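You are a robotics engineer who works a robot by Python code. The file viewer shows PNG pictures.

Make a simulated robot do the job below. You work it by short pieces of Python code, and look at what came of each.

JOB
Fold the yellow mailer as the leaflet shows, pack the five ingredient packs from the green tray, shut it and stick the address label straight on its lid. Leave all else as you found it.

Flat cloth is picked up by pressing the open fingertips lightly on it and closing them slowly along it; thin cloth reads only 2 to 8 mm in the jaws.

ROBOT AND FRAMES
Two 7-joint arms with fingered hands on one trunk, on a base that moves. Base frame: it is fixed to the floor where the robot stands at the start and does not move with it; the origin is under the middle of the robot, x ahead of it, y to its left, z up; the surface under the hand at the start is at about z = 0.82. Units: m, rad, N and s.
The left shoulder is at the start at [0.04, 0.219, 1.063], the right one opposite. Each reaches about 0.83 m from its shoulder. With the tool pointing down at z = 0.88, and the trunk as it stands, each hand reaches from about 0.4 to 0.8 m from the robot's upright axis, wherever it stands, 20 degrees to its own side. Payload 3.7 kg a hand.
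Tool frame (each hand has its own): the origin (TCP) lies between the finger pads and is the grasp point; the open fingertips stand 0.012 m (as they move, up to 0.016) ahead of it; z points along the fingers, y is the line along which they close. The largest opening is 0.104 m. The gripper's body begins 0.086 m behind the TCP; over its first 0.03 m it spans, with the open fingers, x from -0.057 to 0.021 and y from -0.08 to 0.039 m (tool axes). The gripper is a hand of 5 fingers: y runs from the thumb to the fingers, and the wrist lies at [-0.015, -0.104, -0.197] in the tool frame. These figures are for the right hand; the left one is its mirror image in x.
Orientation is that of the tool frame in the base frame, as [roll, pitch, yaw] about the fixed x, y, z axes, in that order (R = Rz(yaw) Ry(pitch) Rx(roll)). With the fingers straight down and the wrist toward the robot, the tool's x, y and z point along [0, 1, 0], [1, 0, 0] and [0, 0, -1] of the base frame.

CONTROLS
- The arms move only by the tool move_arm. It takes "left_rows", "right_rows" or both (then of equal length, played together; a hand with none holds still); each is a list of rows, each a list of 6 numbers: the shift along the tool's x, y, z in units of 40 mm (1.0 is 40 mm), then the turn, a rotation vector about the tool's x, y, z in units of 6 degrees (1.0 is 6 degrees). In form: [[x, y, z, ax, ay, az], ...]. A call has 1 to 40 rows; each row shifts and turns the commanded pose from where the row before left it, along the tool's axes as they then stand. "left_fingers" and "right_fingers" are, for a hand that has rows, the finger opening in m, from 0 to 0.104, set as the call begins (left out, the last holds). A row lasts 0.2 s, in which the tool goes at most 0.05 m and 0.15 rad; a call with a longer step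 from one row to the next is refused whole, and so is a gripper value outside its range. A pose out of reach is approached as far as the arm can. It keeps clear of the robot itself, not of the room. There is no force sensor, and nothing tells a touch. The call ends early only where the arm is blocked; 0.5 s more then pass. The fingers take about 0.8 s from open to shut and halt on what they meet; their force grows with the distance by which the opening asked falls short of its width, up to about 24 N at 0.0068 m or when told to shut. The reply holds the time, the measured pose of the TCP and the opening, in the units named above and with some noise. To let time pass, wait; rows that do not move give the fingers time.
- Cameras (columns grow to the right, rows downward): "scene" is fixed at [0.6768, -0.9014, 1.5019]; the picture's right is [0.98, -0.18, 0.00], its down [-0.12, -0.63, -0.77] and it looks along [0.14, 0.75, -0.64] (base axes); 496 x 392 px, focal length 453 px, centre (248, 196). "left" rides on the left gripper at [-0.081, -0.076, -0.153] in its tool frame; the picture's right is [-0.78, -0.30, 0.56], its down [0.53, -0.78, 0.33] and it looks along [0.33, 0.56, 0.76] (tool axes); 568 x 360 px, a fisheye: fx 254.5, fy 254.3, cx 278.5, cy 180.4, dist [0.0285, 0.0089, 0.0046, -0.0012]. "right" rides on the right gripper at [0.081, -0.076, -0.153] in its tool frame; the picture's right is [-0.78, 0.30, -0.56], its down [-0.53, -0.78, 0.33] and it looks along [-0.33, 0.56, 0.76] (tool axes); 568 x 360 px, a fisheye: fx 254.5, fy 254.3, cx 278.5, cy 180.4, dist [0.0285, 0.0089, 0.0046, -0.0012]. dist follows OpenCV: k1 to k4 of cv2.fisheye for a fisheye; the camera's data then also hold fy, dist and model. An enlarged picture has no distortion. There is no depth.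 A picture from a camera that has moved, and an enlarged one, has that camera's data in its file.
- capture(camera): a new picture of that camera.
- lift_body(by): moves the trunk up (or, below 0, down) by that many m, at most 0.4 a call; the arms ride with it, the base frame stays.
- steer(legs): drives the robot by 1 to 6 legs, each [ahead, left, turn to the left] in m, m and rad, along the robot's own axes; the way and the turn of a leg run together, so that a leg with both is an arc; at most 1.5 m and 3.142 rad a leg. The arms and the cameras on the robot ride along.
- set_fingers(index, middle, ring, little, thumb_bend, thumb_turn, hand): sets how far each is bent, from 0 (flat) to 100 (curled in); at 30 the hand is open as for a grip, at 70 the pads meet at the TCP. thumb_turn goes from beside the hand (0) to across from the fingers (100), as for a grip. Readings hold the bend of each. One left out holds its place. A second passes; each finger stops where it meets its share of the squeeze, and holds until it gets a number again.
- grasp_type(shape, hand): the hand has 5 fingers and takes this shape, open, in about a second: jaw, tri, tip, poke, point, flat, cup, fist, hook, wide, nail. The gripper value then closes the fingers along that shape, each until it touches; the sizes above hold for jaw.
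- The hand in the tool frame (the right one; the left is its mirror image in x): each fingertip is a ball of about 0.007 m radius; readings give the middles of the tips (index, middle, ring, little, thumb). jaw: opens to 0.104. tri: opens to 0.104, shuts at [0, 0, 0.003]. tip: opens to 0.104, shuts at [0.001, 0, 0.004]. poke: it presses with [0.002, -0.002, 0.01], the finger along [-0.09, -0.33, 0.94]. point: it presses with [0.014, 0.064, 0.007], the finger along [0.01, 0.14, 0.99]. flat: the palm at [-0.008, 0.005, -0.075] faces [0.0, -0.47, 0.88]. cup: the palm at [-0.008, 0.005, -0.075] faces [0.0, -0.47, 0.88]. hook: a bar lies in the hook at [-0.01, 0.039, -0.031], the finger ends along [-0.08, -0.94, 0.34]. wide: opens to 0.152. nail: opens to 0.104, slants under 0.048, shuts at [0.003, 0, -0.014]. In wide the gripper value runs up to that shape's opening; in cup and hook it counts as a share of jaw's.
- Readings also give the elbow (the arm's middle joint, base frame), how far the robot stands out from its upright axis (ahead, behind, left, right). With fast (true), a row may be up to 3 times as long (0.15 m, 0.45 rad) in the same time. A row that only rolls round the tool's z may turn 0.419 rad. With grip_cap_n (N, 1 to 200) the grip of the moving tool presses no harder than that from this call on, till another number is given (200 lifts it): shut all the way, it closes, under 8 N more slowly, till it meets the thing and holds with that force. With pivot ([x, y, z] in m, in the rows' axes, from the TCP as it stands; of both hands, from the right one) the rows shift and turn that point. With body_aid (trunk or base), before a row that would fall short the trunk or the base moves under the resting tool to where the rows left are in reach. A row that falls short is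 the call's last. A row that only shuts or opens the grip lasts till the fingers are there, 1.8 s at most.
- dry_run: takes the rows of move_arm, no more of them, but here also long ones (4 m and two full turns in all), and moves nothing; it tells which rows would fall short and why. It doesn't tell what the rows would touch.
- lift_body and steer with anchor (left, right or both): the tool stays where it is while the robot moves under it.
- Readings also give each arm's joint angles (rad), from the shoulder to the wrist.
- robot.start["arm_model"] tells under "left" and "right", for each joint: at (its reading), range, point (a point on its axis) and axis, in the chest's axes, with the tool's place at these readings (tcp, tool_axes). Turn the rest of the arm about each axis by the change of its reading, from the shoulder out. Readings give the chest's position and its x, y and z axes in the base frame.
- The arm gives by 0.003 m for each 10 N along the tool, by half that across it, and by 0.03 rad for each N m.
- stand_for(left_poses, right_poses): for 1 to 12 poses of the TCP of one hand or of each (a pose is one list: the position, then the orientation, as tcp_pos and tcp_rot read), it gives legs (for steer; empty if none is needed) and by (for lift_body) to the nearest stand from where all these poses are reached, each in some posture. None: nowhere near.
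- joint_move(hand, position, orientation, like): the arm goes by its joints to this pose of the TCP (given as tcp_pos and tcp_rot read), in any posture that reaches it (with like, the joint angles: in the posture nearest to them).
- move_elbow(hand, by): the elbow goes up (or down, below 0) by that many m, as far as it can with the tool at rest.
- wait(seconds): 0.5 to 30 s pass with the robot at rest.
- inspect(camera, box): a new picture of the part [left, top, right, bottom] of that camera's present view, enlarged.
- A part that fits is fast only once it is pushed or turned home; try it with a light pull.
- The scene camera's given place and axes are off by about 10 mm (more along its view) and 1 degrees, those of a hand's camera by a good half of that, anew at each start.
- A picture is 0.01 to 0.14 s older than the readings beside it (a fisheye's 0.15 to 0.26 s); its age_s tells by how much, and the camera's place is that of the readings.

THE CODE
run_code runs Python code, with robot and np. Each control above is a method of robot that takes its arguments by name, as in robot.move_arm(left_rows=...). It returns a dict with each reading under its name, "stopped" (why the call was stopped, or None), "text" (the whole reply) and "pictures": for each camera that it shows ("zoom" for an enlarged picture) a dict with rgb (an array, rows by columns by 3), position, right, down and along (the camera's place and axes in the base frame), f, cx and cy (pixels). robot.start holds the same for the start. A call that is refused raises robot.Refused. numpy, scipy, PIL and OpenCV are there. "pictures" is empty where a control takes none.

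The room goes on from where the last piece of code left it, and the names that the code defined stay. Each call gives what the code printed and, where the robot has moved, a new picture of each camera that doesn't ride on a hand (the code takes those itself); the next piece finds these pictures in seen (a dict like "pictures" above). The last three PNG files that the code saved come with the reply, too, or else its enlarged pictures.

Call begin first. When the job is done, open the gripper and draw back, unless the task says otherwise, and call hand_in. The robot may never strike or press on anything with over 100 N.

Request:
begin()

```text
The code runs in /workdir/runs/start0.
time: 0.0
left_tcp_pos: [0.5043, 0.0224, 1.0827]
left_tcp_rot: [-3.141, 0.0, 1.571]
left_grip_width: 0.1036
left_shape: jaw
left_bend: [30.0, 30.0, 30.0, 30.0, 30.0, 97.0]
left_fingertips: [[-0.0064, 0.0582, 0.0032], [0.0112, 0.0594, 0.0049], [0.028, 0.0594, 0.0006], [0.0433, 0.0573, -0.0192], [-0.0002, -0.0582, 0.0023]]
left_joint angles: [1.742, 0.251, -1.054, 1.585, 1.086, -1.923, 1.124]
left_elbow: [0.3447, 0.2822, 1.127]
right_tcp_pos: [0.5072, -0.3455, 1.0397]
right_tcp_rot: [3.141, -0.001, 1.57]
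right_grip_width: 0.1036
right_shape: jaw
right_bend: [30.0, 30.0, 30.0, 30.0, 30.0, 97.0]
right_fingertips: [[0.0065, 0.0579, 0.0037], [-0.011, 0.0592, 0.0043], [-0.0282, 0.0581, -0.0002], [-0.0432, 0.0574, -0.0195], [-0.0002, -0.0602, 0.0024]]
right_joint angles: [-0.36, 2.224, 0.489, 1.74, 1.861, -0.935, 0.539]
right_elbow: [0.1311, -0.465, 1.2446]
trunk travel left (down, up): [-0.3, 0.171]
robot x, y, heading: [0.0003, 0.0005, -0.001]
stands out: [0.583, 0.398, 0.352, 0.545]
chest position: [0.0012, -0.0022, 1.0633]
chest axes: [[1.0, 0.0, -0.0017], [0.0, 1.0, 0.0014], [0.0017, -0.0014, 1.0]]
at 0 s; pictures: scene
```

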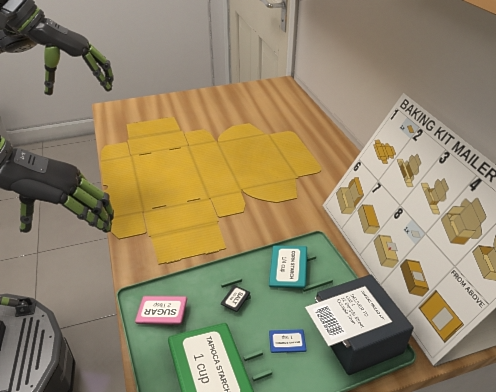

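```python
from PIL import Image
import cv2, json
def save(p,name,scale=1):
    im=Image.fromarray(p['rgb'])
    if scale!=1: im=im.resize((int(im.width*scale),int(im.height*scale)),Image.LANCZOS)
    im.save(name)
print(robot.start.keys())
print(robot.start['arm_model'])
r=robot.inspect(camera='scene',box=[310,80,496,380]); 
z=r['pictures']['zoom']; print({k:v for k,v in z.items() if k!='rgb'}, z['rgb'].shape); print(r['text'])
save(z,'leaf.png')
r=robot.capture(camera='left'); save(r['pictures']['left'],'l.png',2); print({k:v for k,v in r['pictures']['left'].items() if k!='rgb'})
r=robot.capture(camera='right'); save(r['pictures']['right'],'r.png',2)
```

```text
dict_keys(['stopped', 'text', 'time', 'left_tcp_pos', 'left_tcp_rot', 'left_grip_width', 'left_shape', 'left_bend', 'left_fingertips', 'left_joint angles', 'left_elbow', 'right_tcp_pos', 'right_tcp_rot', 'right_grip_width', 'right_shape', 'right_bend', 'right_fingertips', 'right_joint angles', 'right_elbow', 'trunk travel left (down, up)', 'robot x, y, heading', 'stands out', 'chest position', 'chest axes', 'pictures', 'arm_model'])
{'left': {'at': [1.74184, 0.25203, -1.05435, 1.58441, 1.08559, -1.92405, 1.12347], 'range': [[-1.15192, 2.96706], [-0.40143, 2.56563], [-2.56563, 2.56563], [0.03491, 2.51327], [-2.86234, 2.86234], [-2.00713, 2.00713], [-3.00197, 3.00197]], 'point': [[0.0382, 0.1521, 0.0004], [0.0382, 0.2207, 0.0003], [0.129, 0.2444, 0.0161], [0.3434, 0.283, 0.0635], [0.3733, 0.2086, 0.116], [0.3964, 0.0404, 0.22], [0.4295, 0.0404, 0.1761]], 'axis': [[0.0, -1.0, 0.0014], [-0.172, 0.0014, 0.9851], [-0.954, -0.2496, -0.1662], [0.2708, -0.4793, -0.8348], [-0.1157, 0.8447, -0.5226], [-0.7191, -0.4342, -0.5426], [-0.6029, 0.0014, 0.7978]], 'slides': [False, False, False, False, False, False, False], 'tcp':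 [0.5011, 0.0251, 0.0229], 'tool_axes': [[-0.0005, 1.0, -0.0022], [1.0, 0.0005, 0.0013], [0.0013, -0.0022, -1.0]]}, 'right': {'at': [-0.35884, 2.22355, 0.48817, 1.7394, 1.86017, -0.9355, 0.53966], 'range': [[-1.15192, 2.96706], [-0.40143, 2.56563], [-2.56563, 2.56563], [0.03491, 2.51327], [-2.86234, 2.86234], [-2.00713, 2.00713], [-3.00197, 3.00197]], 'point': [[0.0382, -0.1491, 0.0009], [0.0382, -0.2176, 0.001], [0.0584, -0.2931, 0.0552], [0.1247, -0.4636, 0.1826], [0.2172, -0.4395, 0.1887], [0.3981, -0.3571, 0.1775], [0.4313, -0.3571, 0.1337]], 'axis': [[0.0, -1.0, 0.0014], [-0.9369, 0.0005, 0.3495], [0.2123, -0.7936, 0.5702], [-0.1942, 0.5376, 0.8205], [0.9085, 0.414, -0.0563], [0.41, -0.8575, 0.311], [0.604, -0.0003, -0.797]], 'slides': [False, False, False, False, False, False, False], 'tcp': [0.5031, -0.3422, -0.0194], 'tool_axes': [[-0.0005, 1.0, -0.0007], [1.0, 0.0005, 0.0027], [0.0027, -0.0007, -1.0]]}}
{'position': array([ 0.6768, -0.9014,  1.5019]), 'right': array([ 0.9834, -0.1815,  0.    ]), 'down': array([-0.1164, -0.6308, -0.7671]), 'along': array([ 0.1392,  0.7544, -0.6415]), 'f': 591.8, 'cx': 171.9, 'cy': 151.6, 'age_s': 0.029} (392, 496, 3)
1.31 times; it has an f, cx and cy of its own
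{'position': array([ 0.4282, -0.0596,  1.235 ]), 'right': array([-0.297 , -0.7757, -0.5569]), 'down': array([-0.7772,  0.5351, -0.3311]), 'along': array([ 0.5549,  0.3344, -0.7617]), 'f': 254.5, 'cx': 278.5, 'cy': 180.4, 'fy': 254.3, 'dist': array([ 0.0285,  0.0089,  0.0046, -0.0012]), 'model': 'fisheye', 'age_s': 0.176}
at 0 s; pictures: leaf.png, l.png, r.png
```

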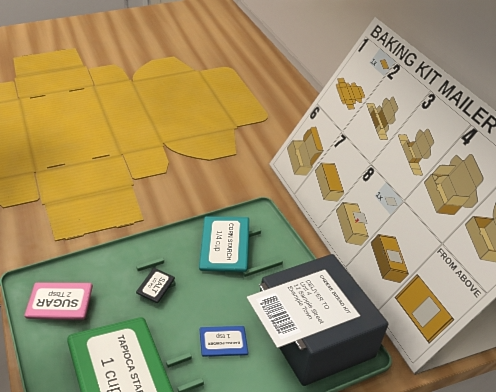

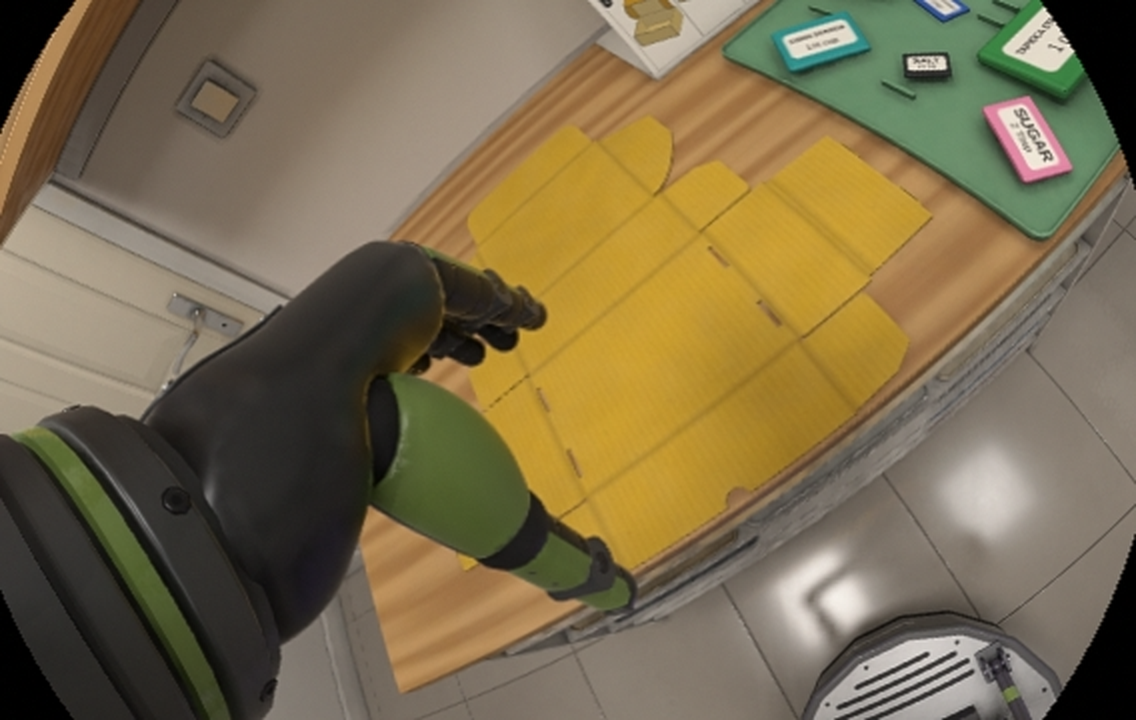

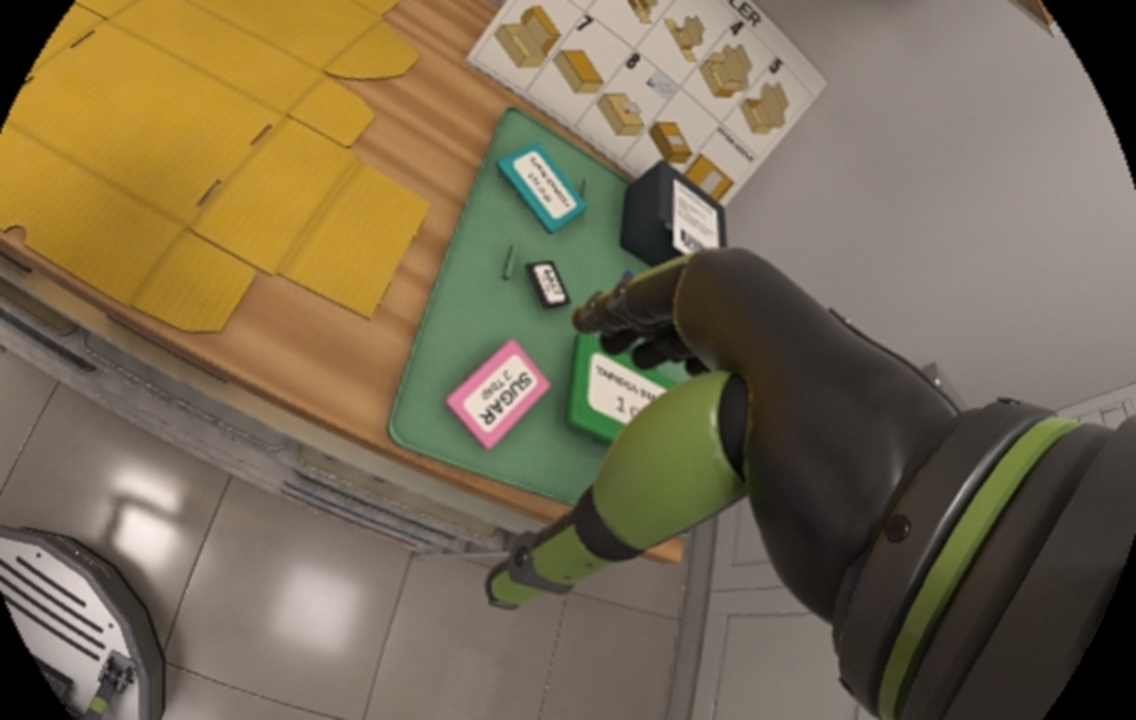

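```python
def zoom(cam,box,name=None,scale=2):
    r=robot.inspect(camera=cam,box=box); z=r['pictures']['zoom']
    if name: save(z,name,scale)
    return z
zoom('scene',[365,105,455,195],'a.png',2.4)
zoom('scene',[420,150,496,280],'b.png',2.4)
zoom('scene',[325,165,425,275],'c.png',2.4)
```

```text
at 0 s; pictures: a.png, b.png, c.png
```

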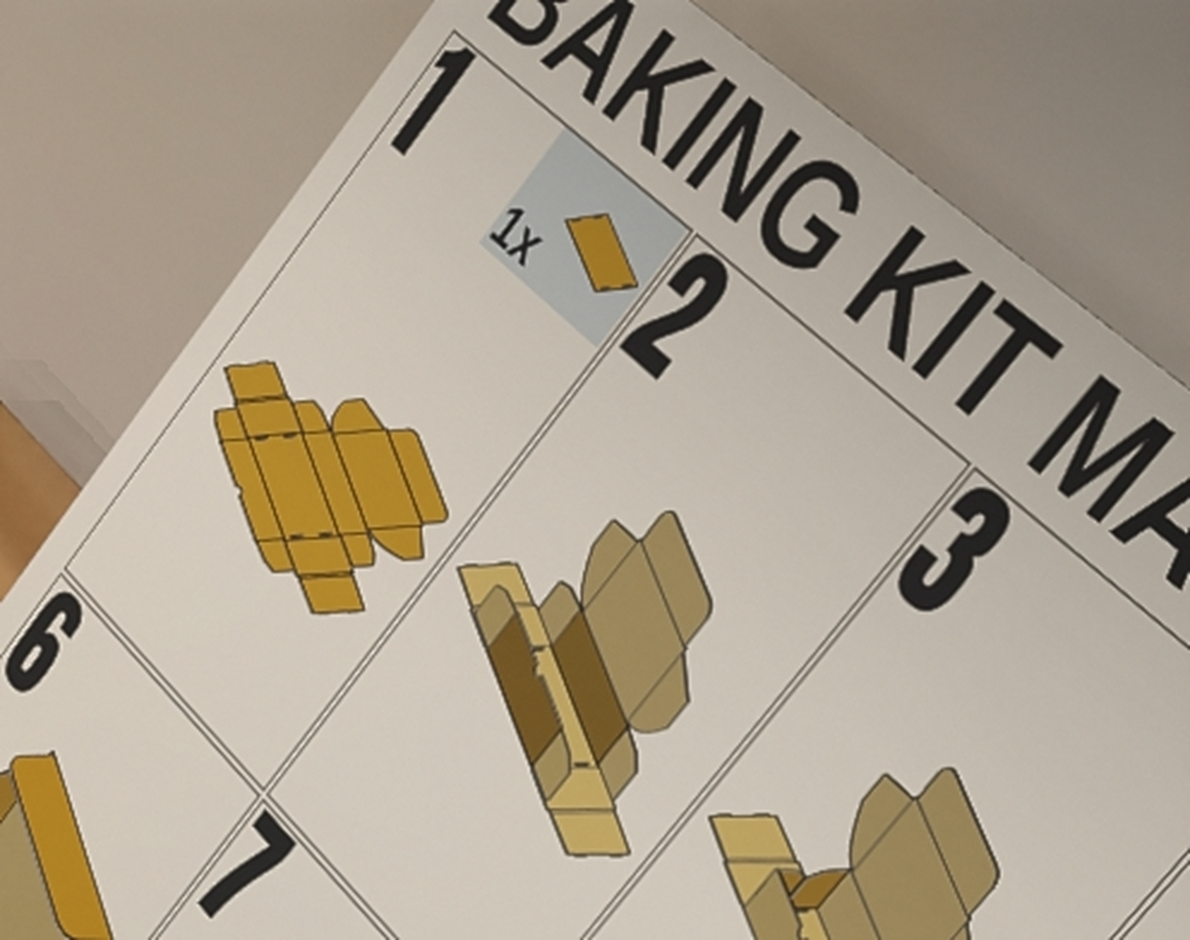

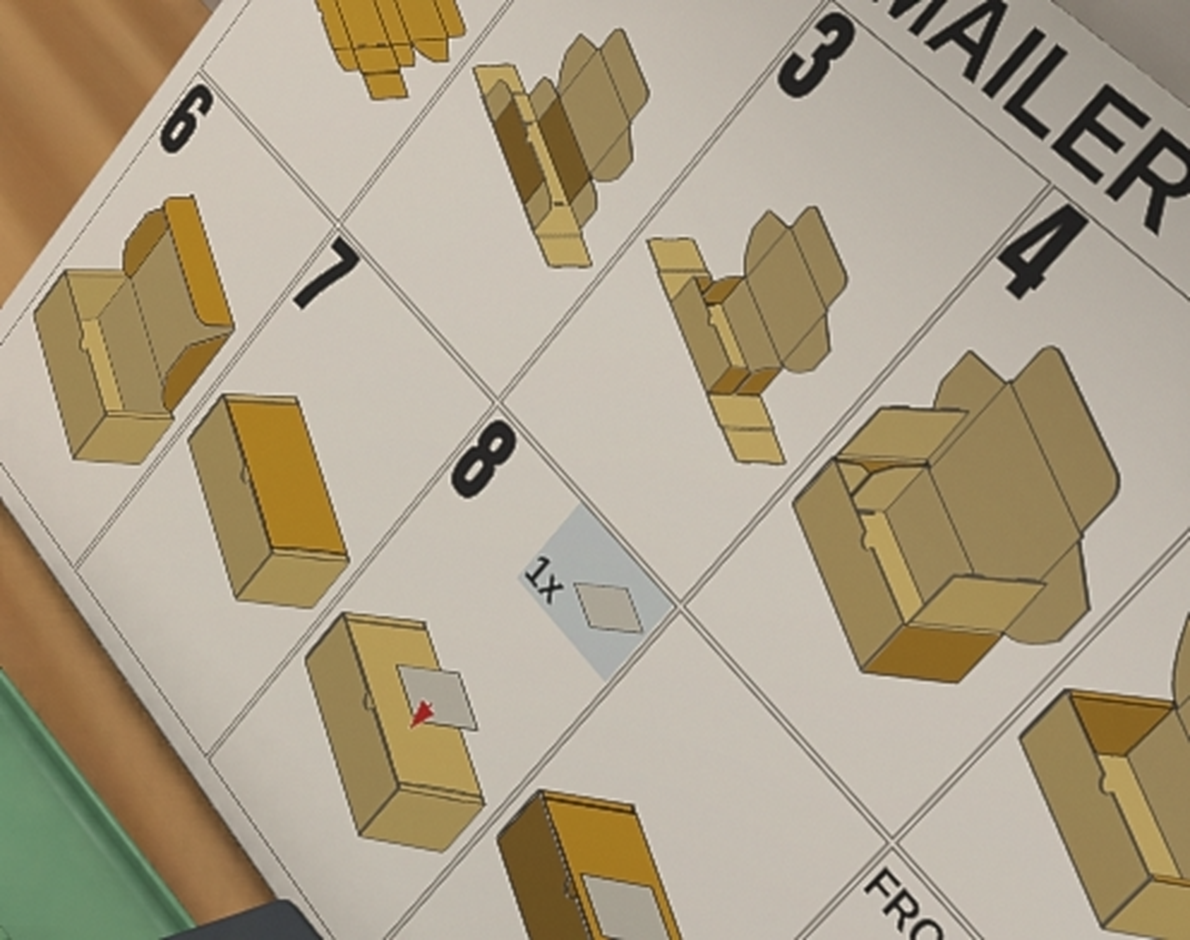

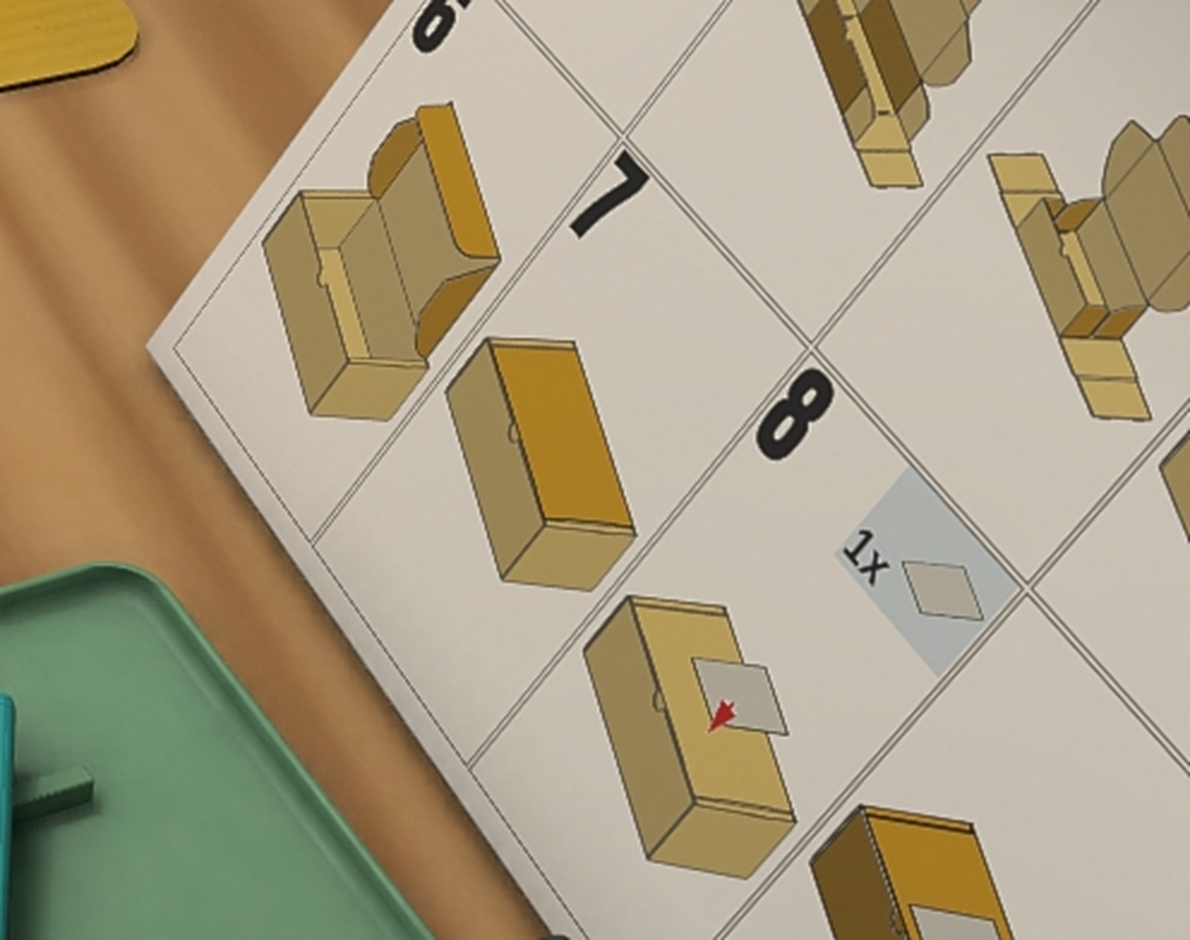

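```python
zoom('scene',[410,270,496,360],'a.png',2.4)
zoom('right',[335,0,415,80],'b.png',2.2)
zoom('scene',[95,100,330,275],'c.png',2.6)
```

```text
at 0 s; pictures: a.png, b.png, c.png
```

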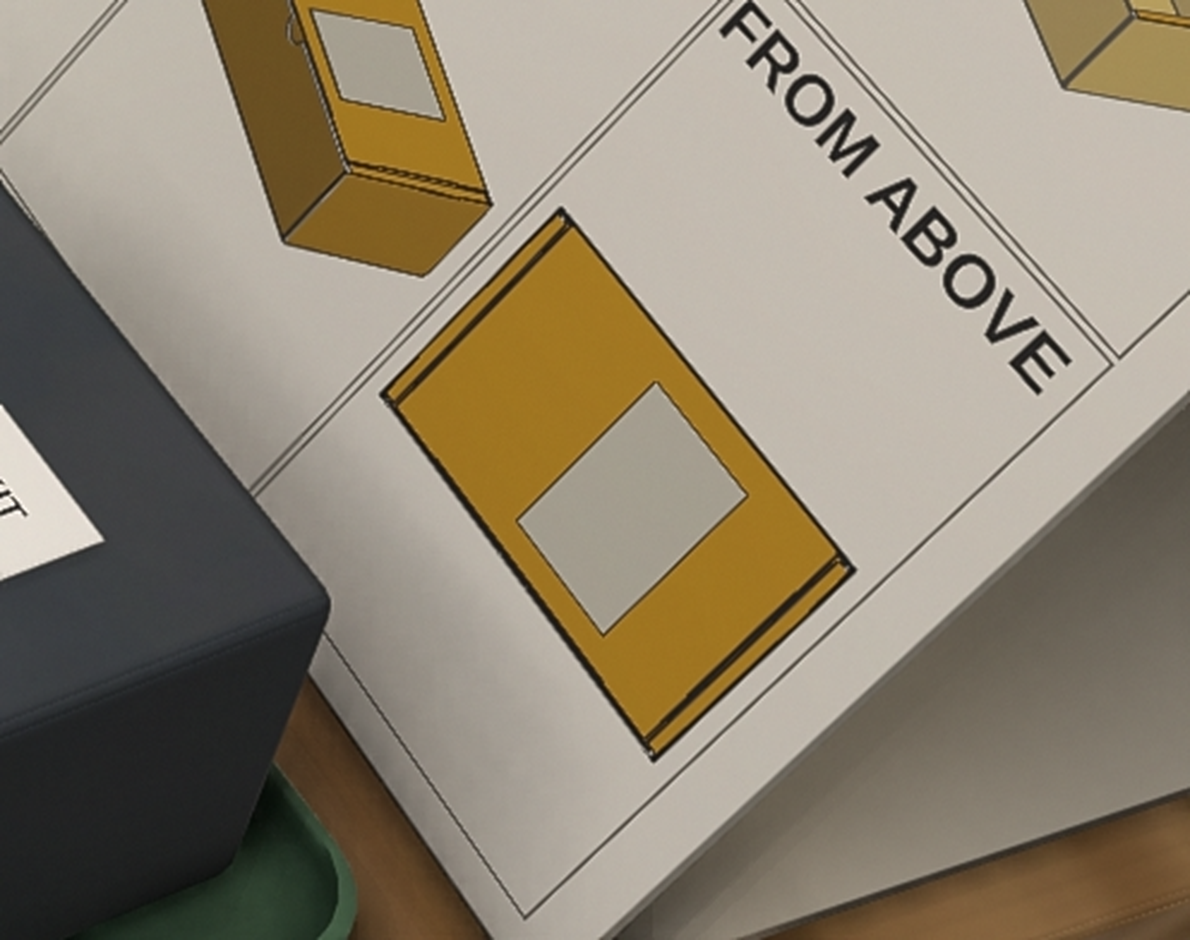

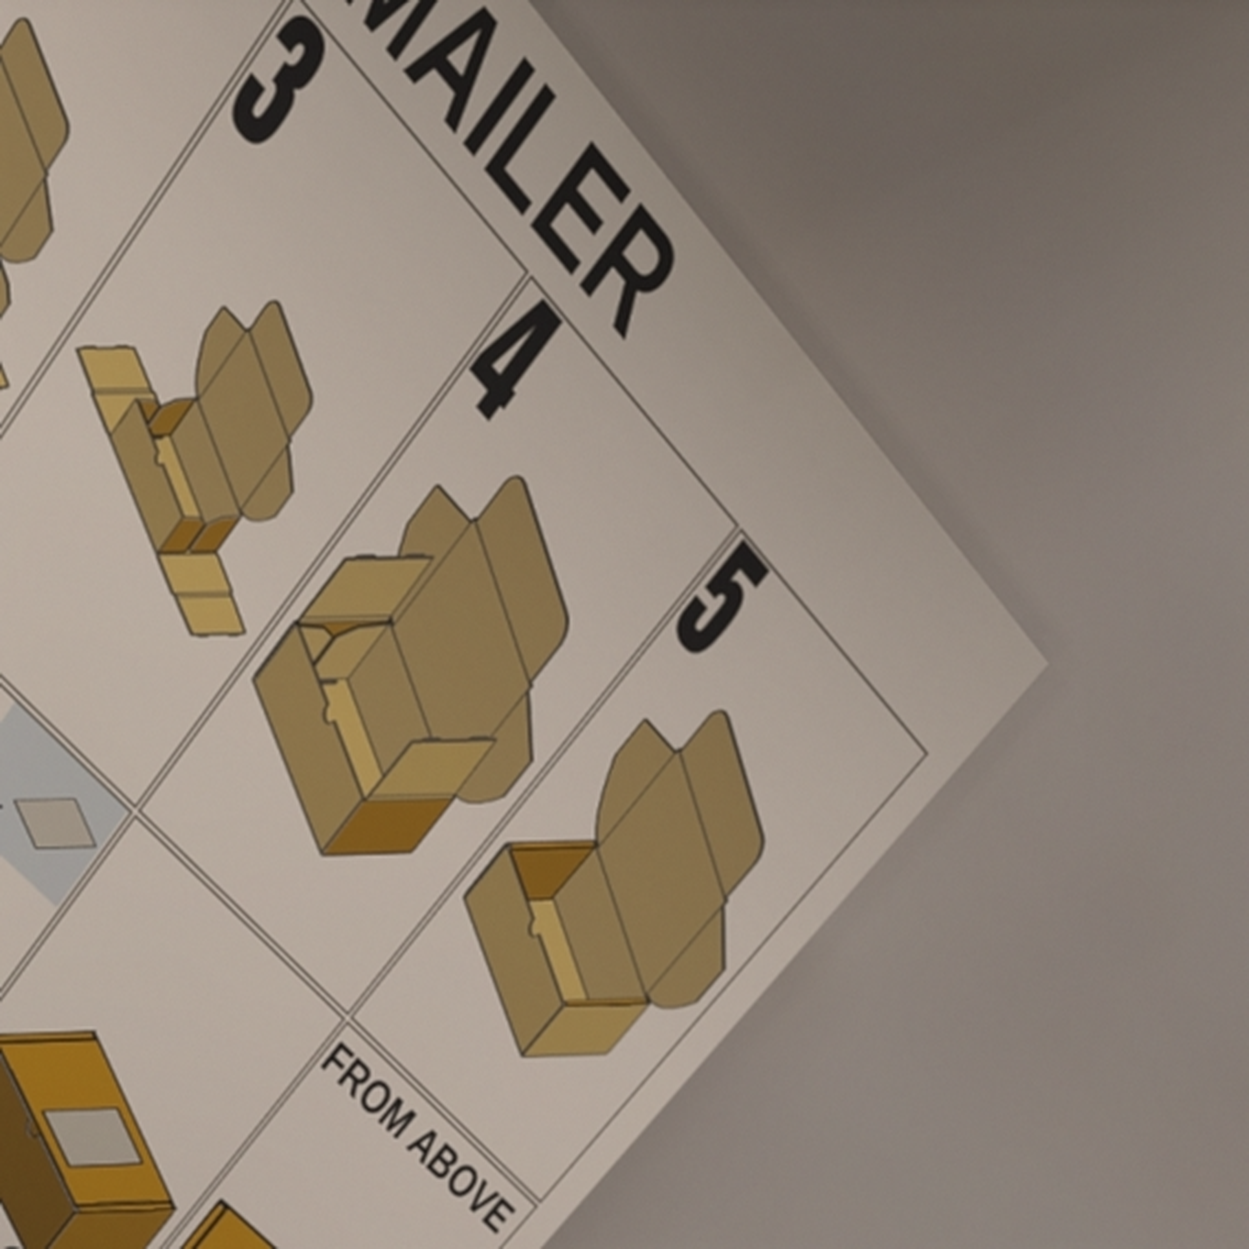

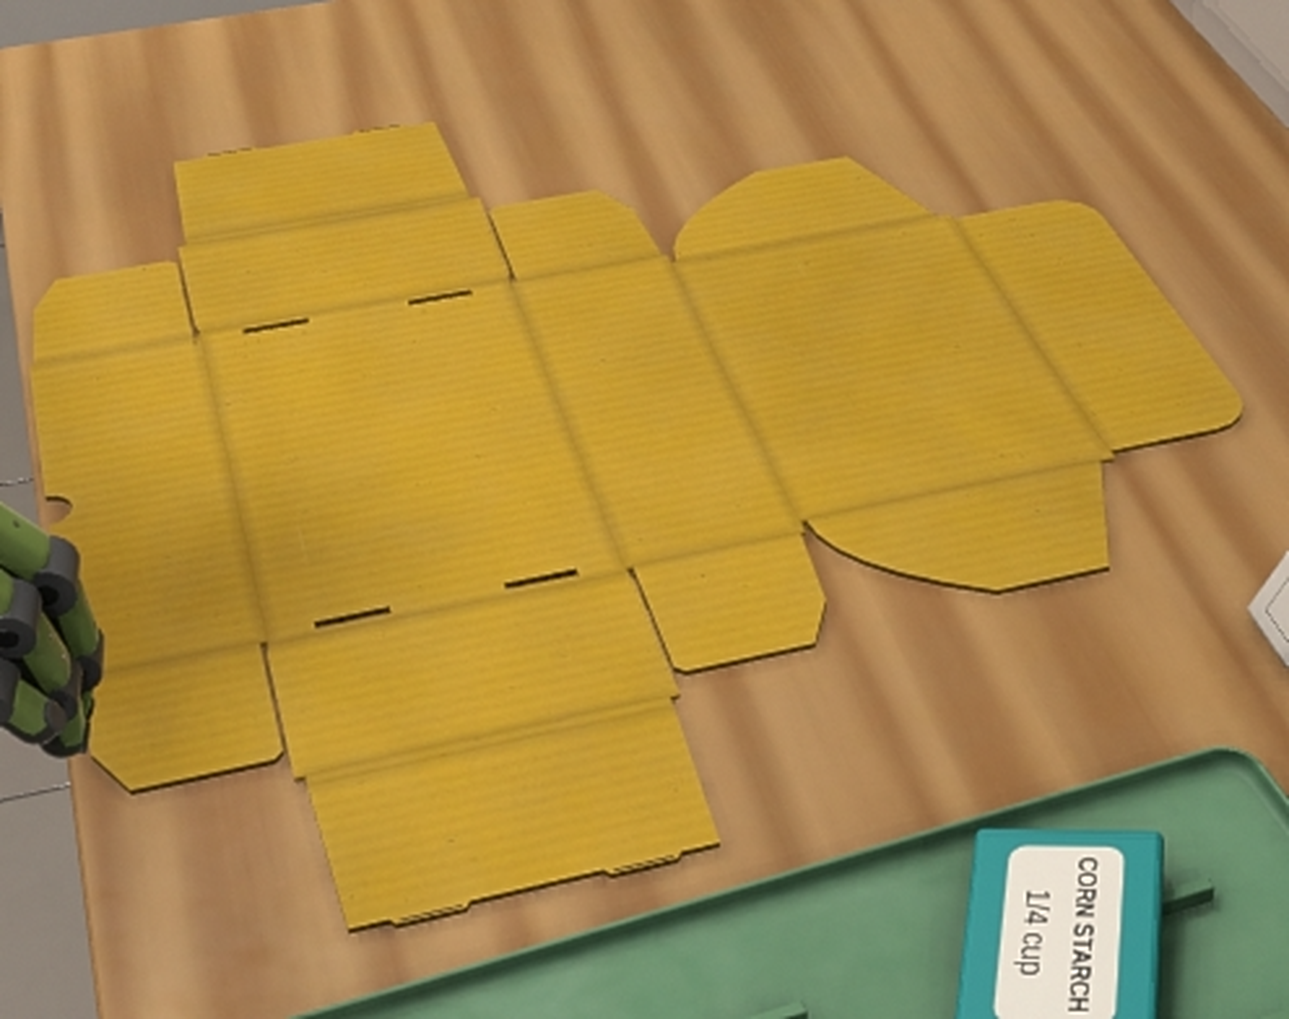

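```python
import time
from scipy.spatial.transform import Rotation as Rot
np.set_printoptions(precision=4,suppress=True,linewidth=160)
def camR(p): return np.array([p['right'],p['down'],p['along']])
def project(p,P):
    P=np.atleast_2d(P); c=(P-p['position'])@camR(p).T
    if p.get('model')=='fisheye':
        r=np.hypot(c[:,0],c[:,1]); th=np.arctan2(r,c[:,2]); k=p['dist']
        td=th*(1+k[0]*th**2+k[1]*th**4+k[2]*th**6+k[3]*th**8)
        s=td/np.maximum(r,1e-9)
        return np.stack([p['f']*c[:,0]*s+p['cx'],p['fy']*c[:,1]*s+p['cy']],1)
    z=np.where(c[:,2]>1e-6,c[:,2],1e-6)
    return np.stack([p['f']*c[:,0]/z+p['cx'],p['f']*c[:,1]/z+p['cy']],1)
def ray(p,uv):
    u,v=uv
    if p.get('model')=='fisheye':
        x=(u-p['cx'])/p['f']; y=(v-p['cy'])/p['fy']; td=np.hypot(x,y); th=td; k=p['dist']
        for _ in range(20): th=td/(1+k[0]*th**2+k[1]*th**4+k[2]*th**6+k[3]*th**8)
        c=np.array([x/td*np.sin(th),y/td*np.sin(th),np.cos(th)])
    else: c=np.array([(u-p['cx'])/p['f'],(v-p['cy'])/p['f'],1])
    d=c@camR(p); return d/np.linalg.norm(d)
def onz(p,uv,z):
    d=ray(p,uv); return p['position']+d*(z-p['position'][2])/d[2]
def ortho(p,z,x0,x1,y0,y1,res=0.0005,grid=0.05):
    # picture: up = +x, left = +y
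    xs=np.arange(x1,x0,-res); ys=np.arange(y1,y0,-res)
    X,Y=np.meshgrid(xs,ys,indexing='ij')
    uv=project(p,np.stack([X.ravel(),Y.ravel(),np.full(X.size,z)],1)).reshape(*X.shape,2).astype(np.float32)-0.5
    im=cv2.remap(p['rgb'],uv[...,0],uv[...,1],cv2.INTER_CUBIC)
    im=np.ascontiguousarray(im)
    if grid:
        ov=im.copy()
        for x in np.arange(np.ceil(x0/grid)*grid,x1,grid):
            r=int(round((x1-x)/res)); cv2.line(ov,(0,r),(im.shape[1],r),(0,0,255),1); cv2.putText(im,'%.2f'%x,(2,r-2),0,0.45,(255,255,255),1); cv2.putText(ov,'%.2f'%x,(2,r-2),0,0.45,(255,255,255),1)
        for y in np.arange(np.ceil(y0/grid)*grid,y1,grid):
            c=int(round((y1-y)/res)); cv2.line(ov,(c,0),(c,im.shape[0]),(0,0,255),1); cv2.putText(im,'%.2f'%y,(c+2,14),0,0.45,(255,255,255),1); cv2.putText(ov,'%.2f'%y,(c+2,14),0,0.45,(255,255,255),1)
        im=cv2.addWeighted(im,0.65,ov,0.35,0)
    return im
def sv(im,name): Image.fromarray(im).save(name)
zs=zoom('scene',[95,100,330,275])
sv(ortho(zs,0.82,0.45,1.05,-0.3,0.3),'a.png')
L0=robot.capture(camera='left')['pictures']['left']; R0=robot.capture(camera='right')['pictures']['right']
sv(ortho(L0,0.82,0.45,1.05,-0.3,0.3),'b.png')
S0=robot.capture(camera='scene')['pictures']['scene']
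sv(ortho(S0,0.82,0.4,1.2,-0.7,0.5,res=0.001,grid=0.1),'c.png')
```

```text
at 0 s; pictures: a.png, b.png, c.png
```

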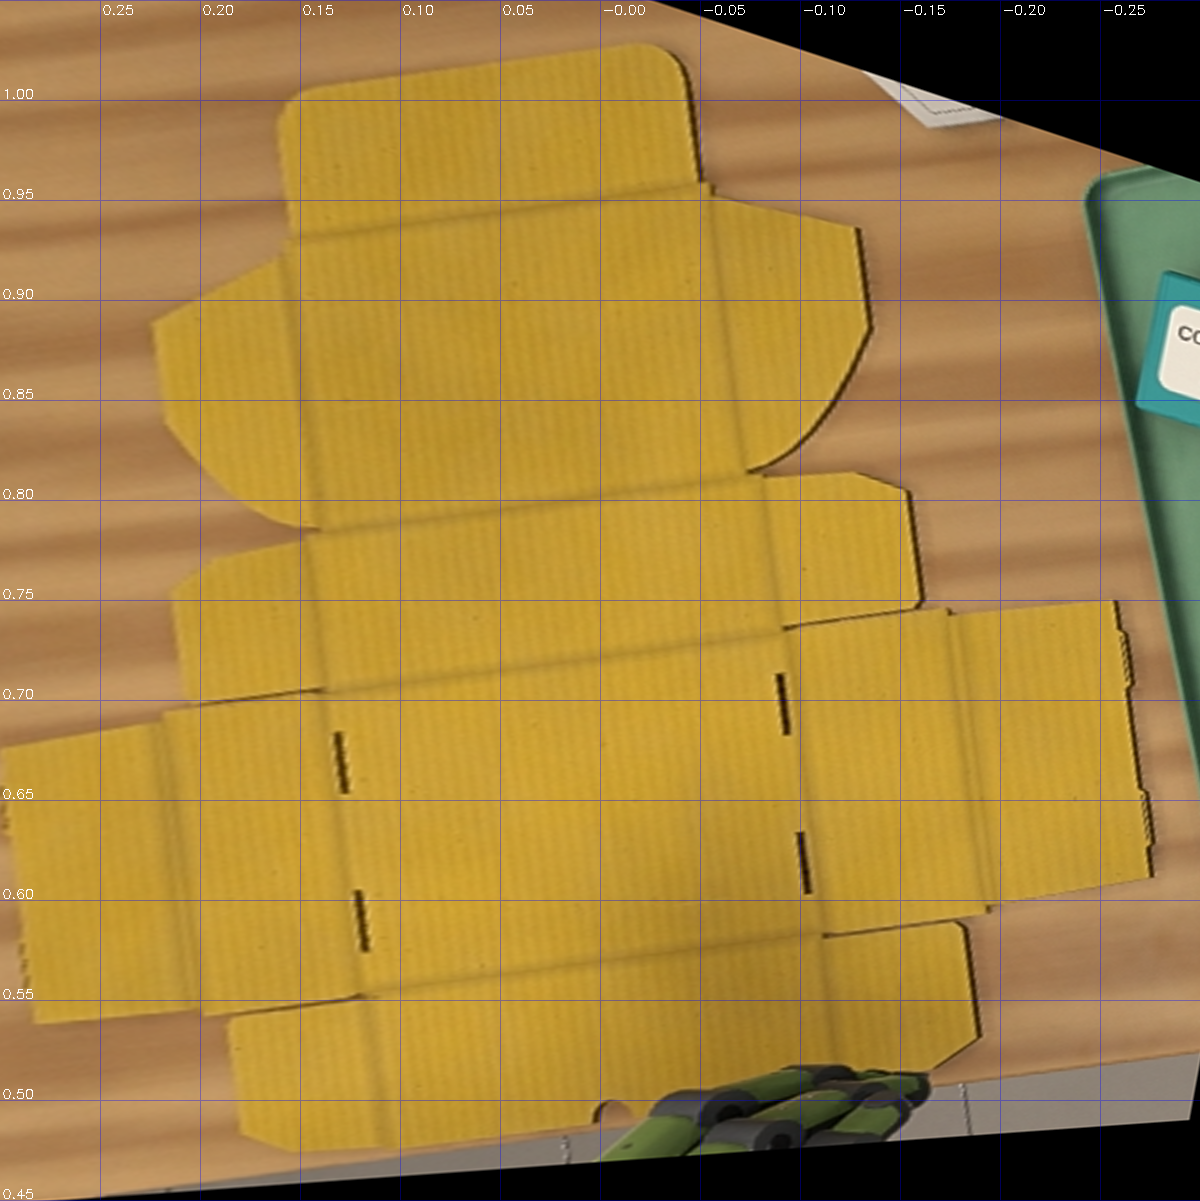

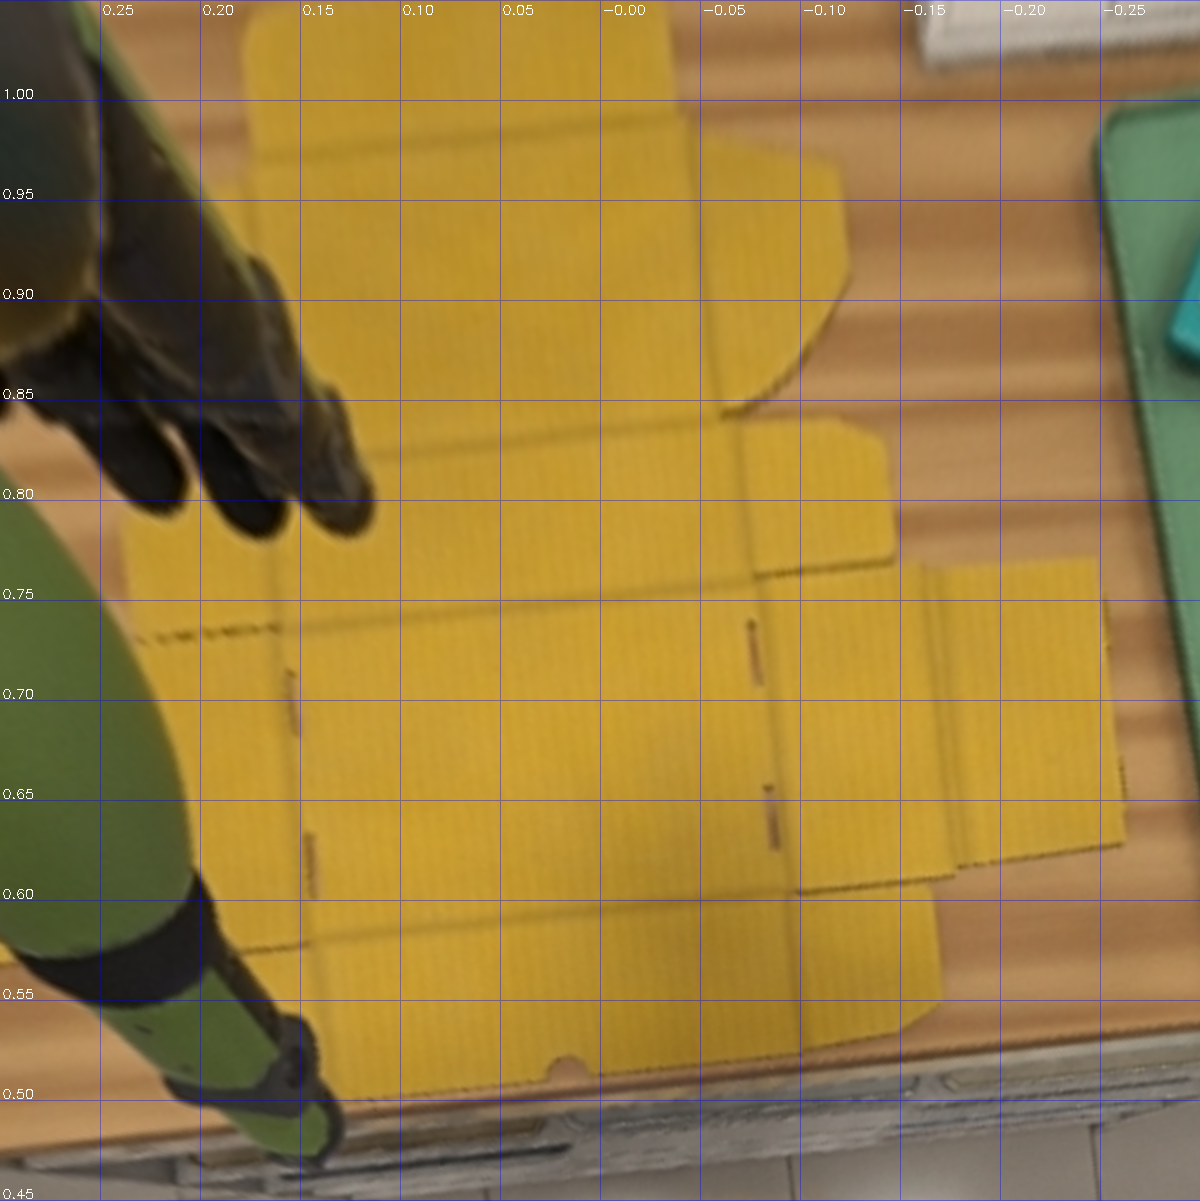

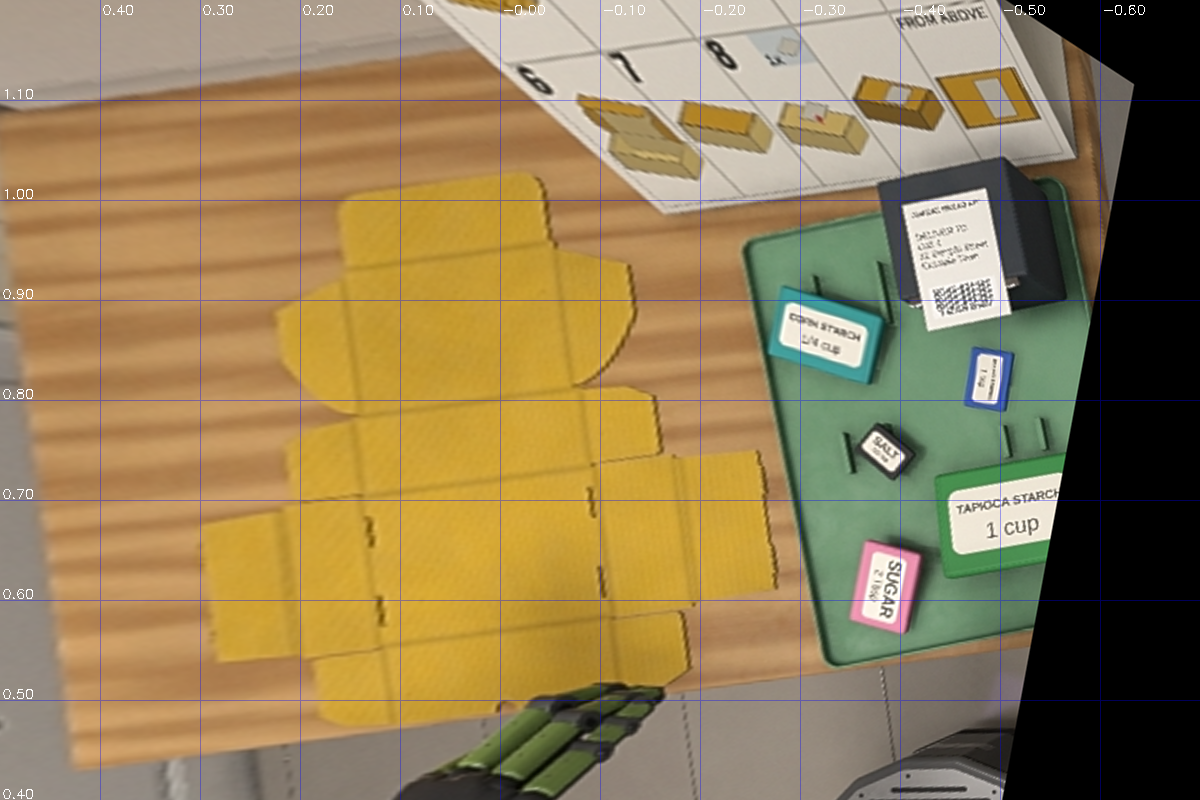

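```python
ST={}
def upd(r):
    for k,v in r.items():
        if k not in ('pictures',): ST[k]=v
    return r
upd(robot.start)
def Rof(rpy): return Rot.from_euler('xyz',rpy).as_matrix()
def rpy(R): return Rot.from_matrix(R).as_euler('xyz')
def meas(h): return np.array(ST[h+'_tcp_pos'],float), Rof(ST[h+'_tcp_rot'])
CMD={h:meas(h) for h in ('left','right')}
def sync(h=None):
    for k in ([h] if h else ['left','right']): CMD[k]=meas(k)
def Rx(d): return Rot.from_euler('x',d,degrees=True).as_matrix()
def Ry(d): return Rot.from_euler('y',d,degrees=True).as_matrix()
def Rz(d): return Rot.from_euler('z',d,degrees=True).as_matrix()
RD=np.array([[0,1,0],[1,0,0],[0,0,-1.]])
def interp(p0,R0,p1,R1,n):
    rv=Rot.from_matrix(R0.T@R1).as_rotvec()
    return [(p0+(p1-p0)*i/n, R0@Rot.from_rotvec(rv*i/n).as_matrix()) for i in range(1,n+1)]
def nsteps(p0,R0,p1,R1,step,astep):
    return max(1,int(np.ceil(np.linalg.norm(p1-p0)/step-1e-9)),int(np.ceil(Rot.from_matrix(R0.T@R1).magnitude()/astep-1e-9)))
def torows(p,R,poses):
    rows=[]
    for q,S in poses:
        rows.append(list(R.T@(q-p)/0.04)+list(Rot.from_matrix(R.T@S).as_rotvec()/np.radians(6))); p,R=q,S
    return [[float(x) for x in r] for r in rows]
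def play(L=None,R=None,lf=None,rf=None,verbose=True,**kw):
    P={'left':L,'right':R}; P={k:list(v) for k,v in P.items() if v is not None}
    n=max(len(v) for v in P.values())
    for k in P: P[k]=P[k]+[P[k][-1]]*(n-len(P[k]))
    for s in range(0,n,40):
        a=dict(kw)
        for k in P: a[k+'_rows']=torows(*CMD[k],P[k][s:s+40])
        if s==0:
            if lf is not None: a['left_fingers']=lf
            if rf is not None: a['right_fingers']=rf
        r=upd(robot.move_arm(**a))
        for k in P: CMD[k]=P[k][s:s+40][-1]
        if r['stopped']:
            print('STOPPED',r['stopped']); print(r['text'][:600]); sync(); return r
    if verbose:
        for k in P: rep(k)
    return r
def rep(k):
    p,Rm=meas(k); print(k,'pos',p,'err mm',np.round((p-CMD[k][0])*1000,1),'rot err deg',np.round(np.degrees(Rot.from_matrix(Rm@CMD[k][1].T).as_rotvec()),1),'w',ST[k+'_grip_width'])
def path(h,wps,step=0.03,astep=0.1):
    p,R=CMD[h]; out=[]
    for q,S in wps:
        q=np.array(q,float) if q is not None else p; S=S if S is not None else R
        out+=interp(p,R,q,S,nsteps(p,R,q,S,step,astep)); p,R=q,S
    return out
def go(h,p=None,R=None,step=0.03,astep=0.1,f=None,**kw):
    return play(**{h[0].upper():path(h,[(p,R)],step,astep),h[0]+'f':f},**kw)
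def dry(h,wps):
    rows=torows(*CMD[h],[(np.array(p,float),R) for p,R in wps])
    r=robot.dry_run(**{h+'_rows':rows}); return r['text']
def cap(c): 
    r=robot.capture(camera=c); return r['pictures'][c]
print(dry('left',[([0.55,0.15,1.05],RD)]))
r=go('left',[0.55,0.15,1.05],RD)
print(r['text']); print(r.keys())
```

```text
every row is in reach
left fingertips at the last pose, as now bent (base frame): [[0.607, 0.145, 1.048], [0.608, 0.162, 1.047], [0.609, 0.179, 1.051], [0.606, 0.194, 1.07], [0.49, 0.151, 1.049]]
left pos [0.5491 0.1496 1.0515] err mm [-0.9 -0.4  1.5] rot err deg [0.1 0.1 0. ] w 0.1036
time: 2.0
left_tcp_pos: [0.5491, 0.1496, 1.0515]
left_tcp_rot: [-3.139, -0.002, 1.571]
left_grip_width: 0.1036
left_shape: jaw
left_bend: [30.0, 30.0, 30.0, 30.0, 30.0, 97.0]
left_fingertips: [[-0.0064, 0.0582, 0.0032], [0.0112, 0.0594, 0.0049], [0.028, 0.0594, 0.0006], [0.0433, 0.0573, -0.0192], [-0.0002, -0.0582, 0.0023]]
left_joint angles: [1.703, 0.604, -1.141, 1.634, 1.159, -1.707, 0.911]
left_elbow: [0.3052, 0.3836, 1.1099]
right_tcp_pos: [0.507, -0.3453, 1.0397]
right_tcp_rot: [-3.14, -0.003, 1.57]
right_grip_width: 0.1036
right_shape: jaw
right_bend: [30.0, 30.0, 30.0, 30.0, 30.0, 97.0]
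right_fingertips: [[0.0065, 0.0579, 0.0037], [-0.011, 0.0592, 0.0043], [-0.0282, 0.0581, -0.0002], [-0.0432, 0.0574, -0.0195], [-0.0002, -0.0602, 0.0024]]
right_joint angles: [-0.361, 2.22, 0.485, 1.744, 1.855, -0.93, 0.541]
right_elbow: [0.1263, -0.4682, 1.2447]
left joints allow a turn about the tool's z of: [1.92, -1.92]
trunk travel left (down, up): [-0.3, 0.171]
robot x, y, heading: [0.0003, 0.0005, -0.001]
stands out: [0.625, 0.397, 0.46, 0.545]
chest position: [0.0011, -0.0009, 1.0641]
chest axes: [[1.0, 0.0, -0.0017], [0.0, 1.0, 0.0007], [0.0017, -0.0007, 1.0]]
dict_keys(['stopped', 'text', 'time', 'left_tcp_pos', 'left_tcp_rot', 'left_grip_width', 'left_shape', 'left_bend', 'left_fingertips', 'left_joint angles', 'left_elbow', 'right_tcp_pos', 'right_tcp_rot', 'right_grip_width', 'right_shape', 'right_bend', 'right_fingertips', 'right_joint angles', 'right_elbow', "left joints allow a turn about the tool's z of", 'trunk travel left (down, up)', 'robot x, y, heading', 'stands out', 'chest position', 'chest axes', 'pictures'])
at 2 s; pictures: scene
```

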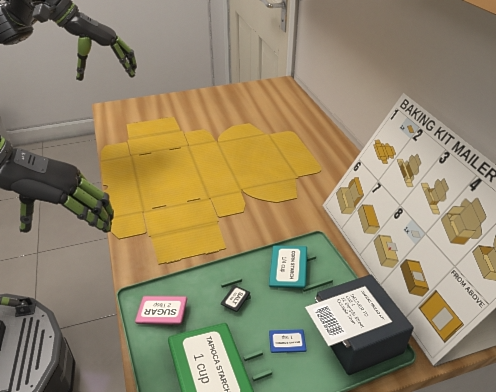

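```python
FE={'sFR':(0.641,-0.086),'sBR':(0.724,-0.078),'sFL':(0.617,0.145),'sBL':(0.698,0.154),'iRF':(0.628,-0.262),'iRB':(0.771,-0.248),'notch':(0.518,0.017),
    'wR':(0.965,-0.118),'wRr':(0.842,-0.065),'wLr':(0.82,0.165),'eFR':(0.547,-0.17),'iLF':(0.565,0.31),'iLB':(0.70,0.325),'wL':(0.92,0.25),'tR':(0.99,-0.04)}
VIEWS=[]
def size(c): return (496,392) if c=='scene' else (568,360)
def zoomat(cam,p,P,half,W=None):
    uv=project(p,P)[0]; w,h=size(cam)
    if not(half*0.5<uv[0]<w-half*0.5 and half*0.5<uv[1]<h-half*0.5): return None
    b=[int(max(0,uv[0]-half)),int(max(0,uv[1]-half)),int(min(w,uv[0]+half)),int(min(h,uv[1]+half))]
    try: return robot.inspect(camera=cam,box=b)['pictures']['zoom']
    except robot.Refused as e: print(e); return None
def takeview(cam):
    p=cap(cam); V={'cam':cam,'full':p,'z':{}}
    for k,(x,y) in FE.items():
        P=np.array([x,y,0.82]) if cam!='scene' else np.array([x-0.028,y-0.02,0.82])
        d=np.linalg.norm(P-p['position'])
        z=zoomat(cam,p,P,int(0.06/d*p['f']))
        if z is not None: V['z'][k]=z
    VIEWS.append(V); return V
t0=time.time()
takeview('scene'); takeview('left'); takeview('right')
print(time.time()-t0,[list(v['z']) for v in VIEWS], robot.wait(seconds=0.5)['time'])
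save(VIEWS[1]['full'],'a.png',2); save(VIEWS[1]['z']['sFR'],'b.png'); save(VIEWS[1]['z']['iRF'],'c.png')
```

```text
30.252153873443604 [['sFR', 'sBR', 'sFL', 'sBL', 'iRF', 'iRB', 'notch', 'wR', 'wRr', 'wLr', 'eFR', 'iLF', 'iLB', 'wL', 'tR'], ['sFR', 'sBR', 'sFL', 'sBL', 'iRF', 'iRB', 'notch', 'wR', 'wRr', 'wLr', 'eFR', 'iLF', 'iLB', 'wL', 'tR'], ['sFR', 'sBR', 'sBL', 'iRF', 'iRB', 'wR', 'wRr', 'eFR']] 2.5
at 3 s; pictures: scene, a.png, b.png, c.png
```

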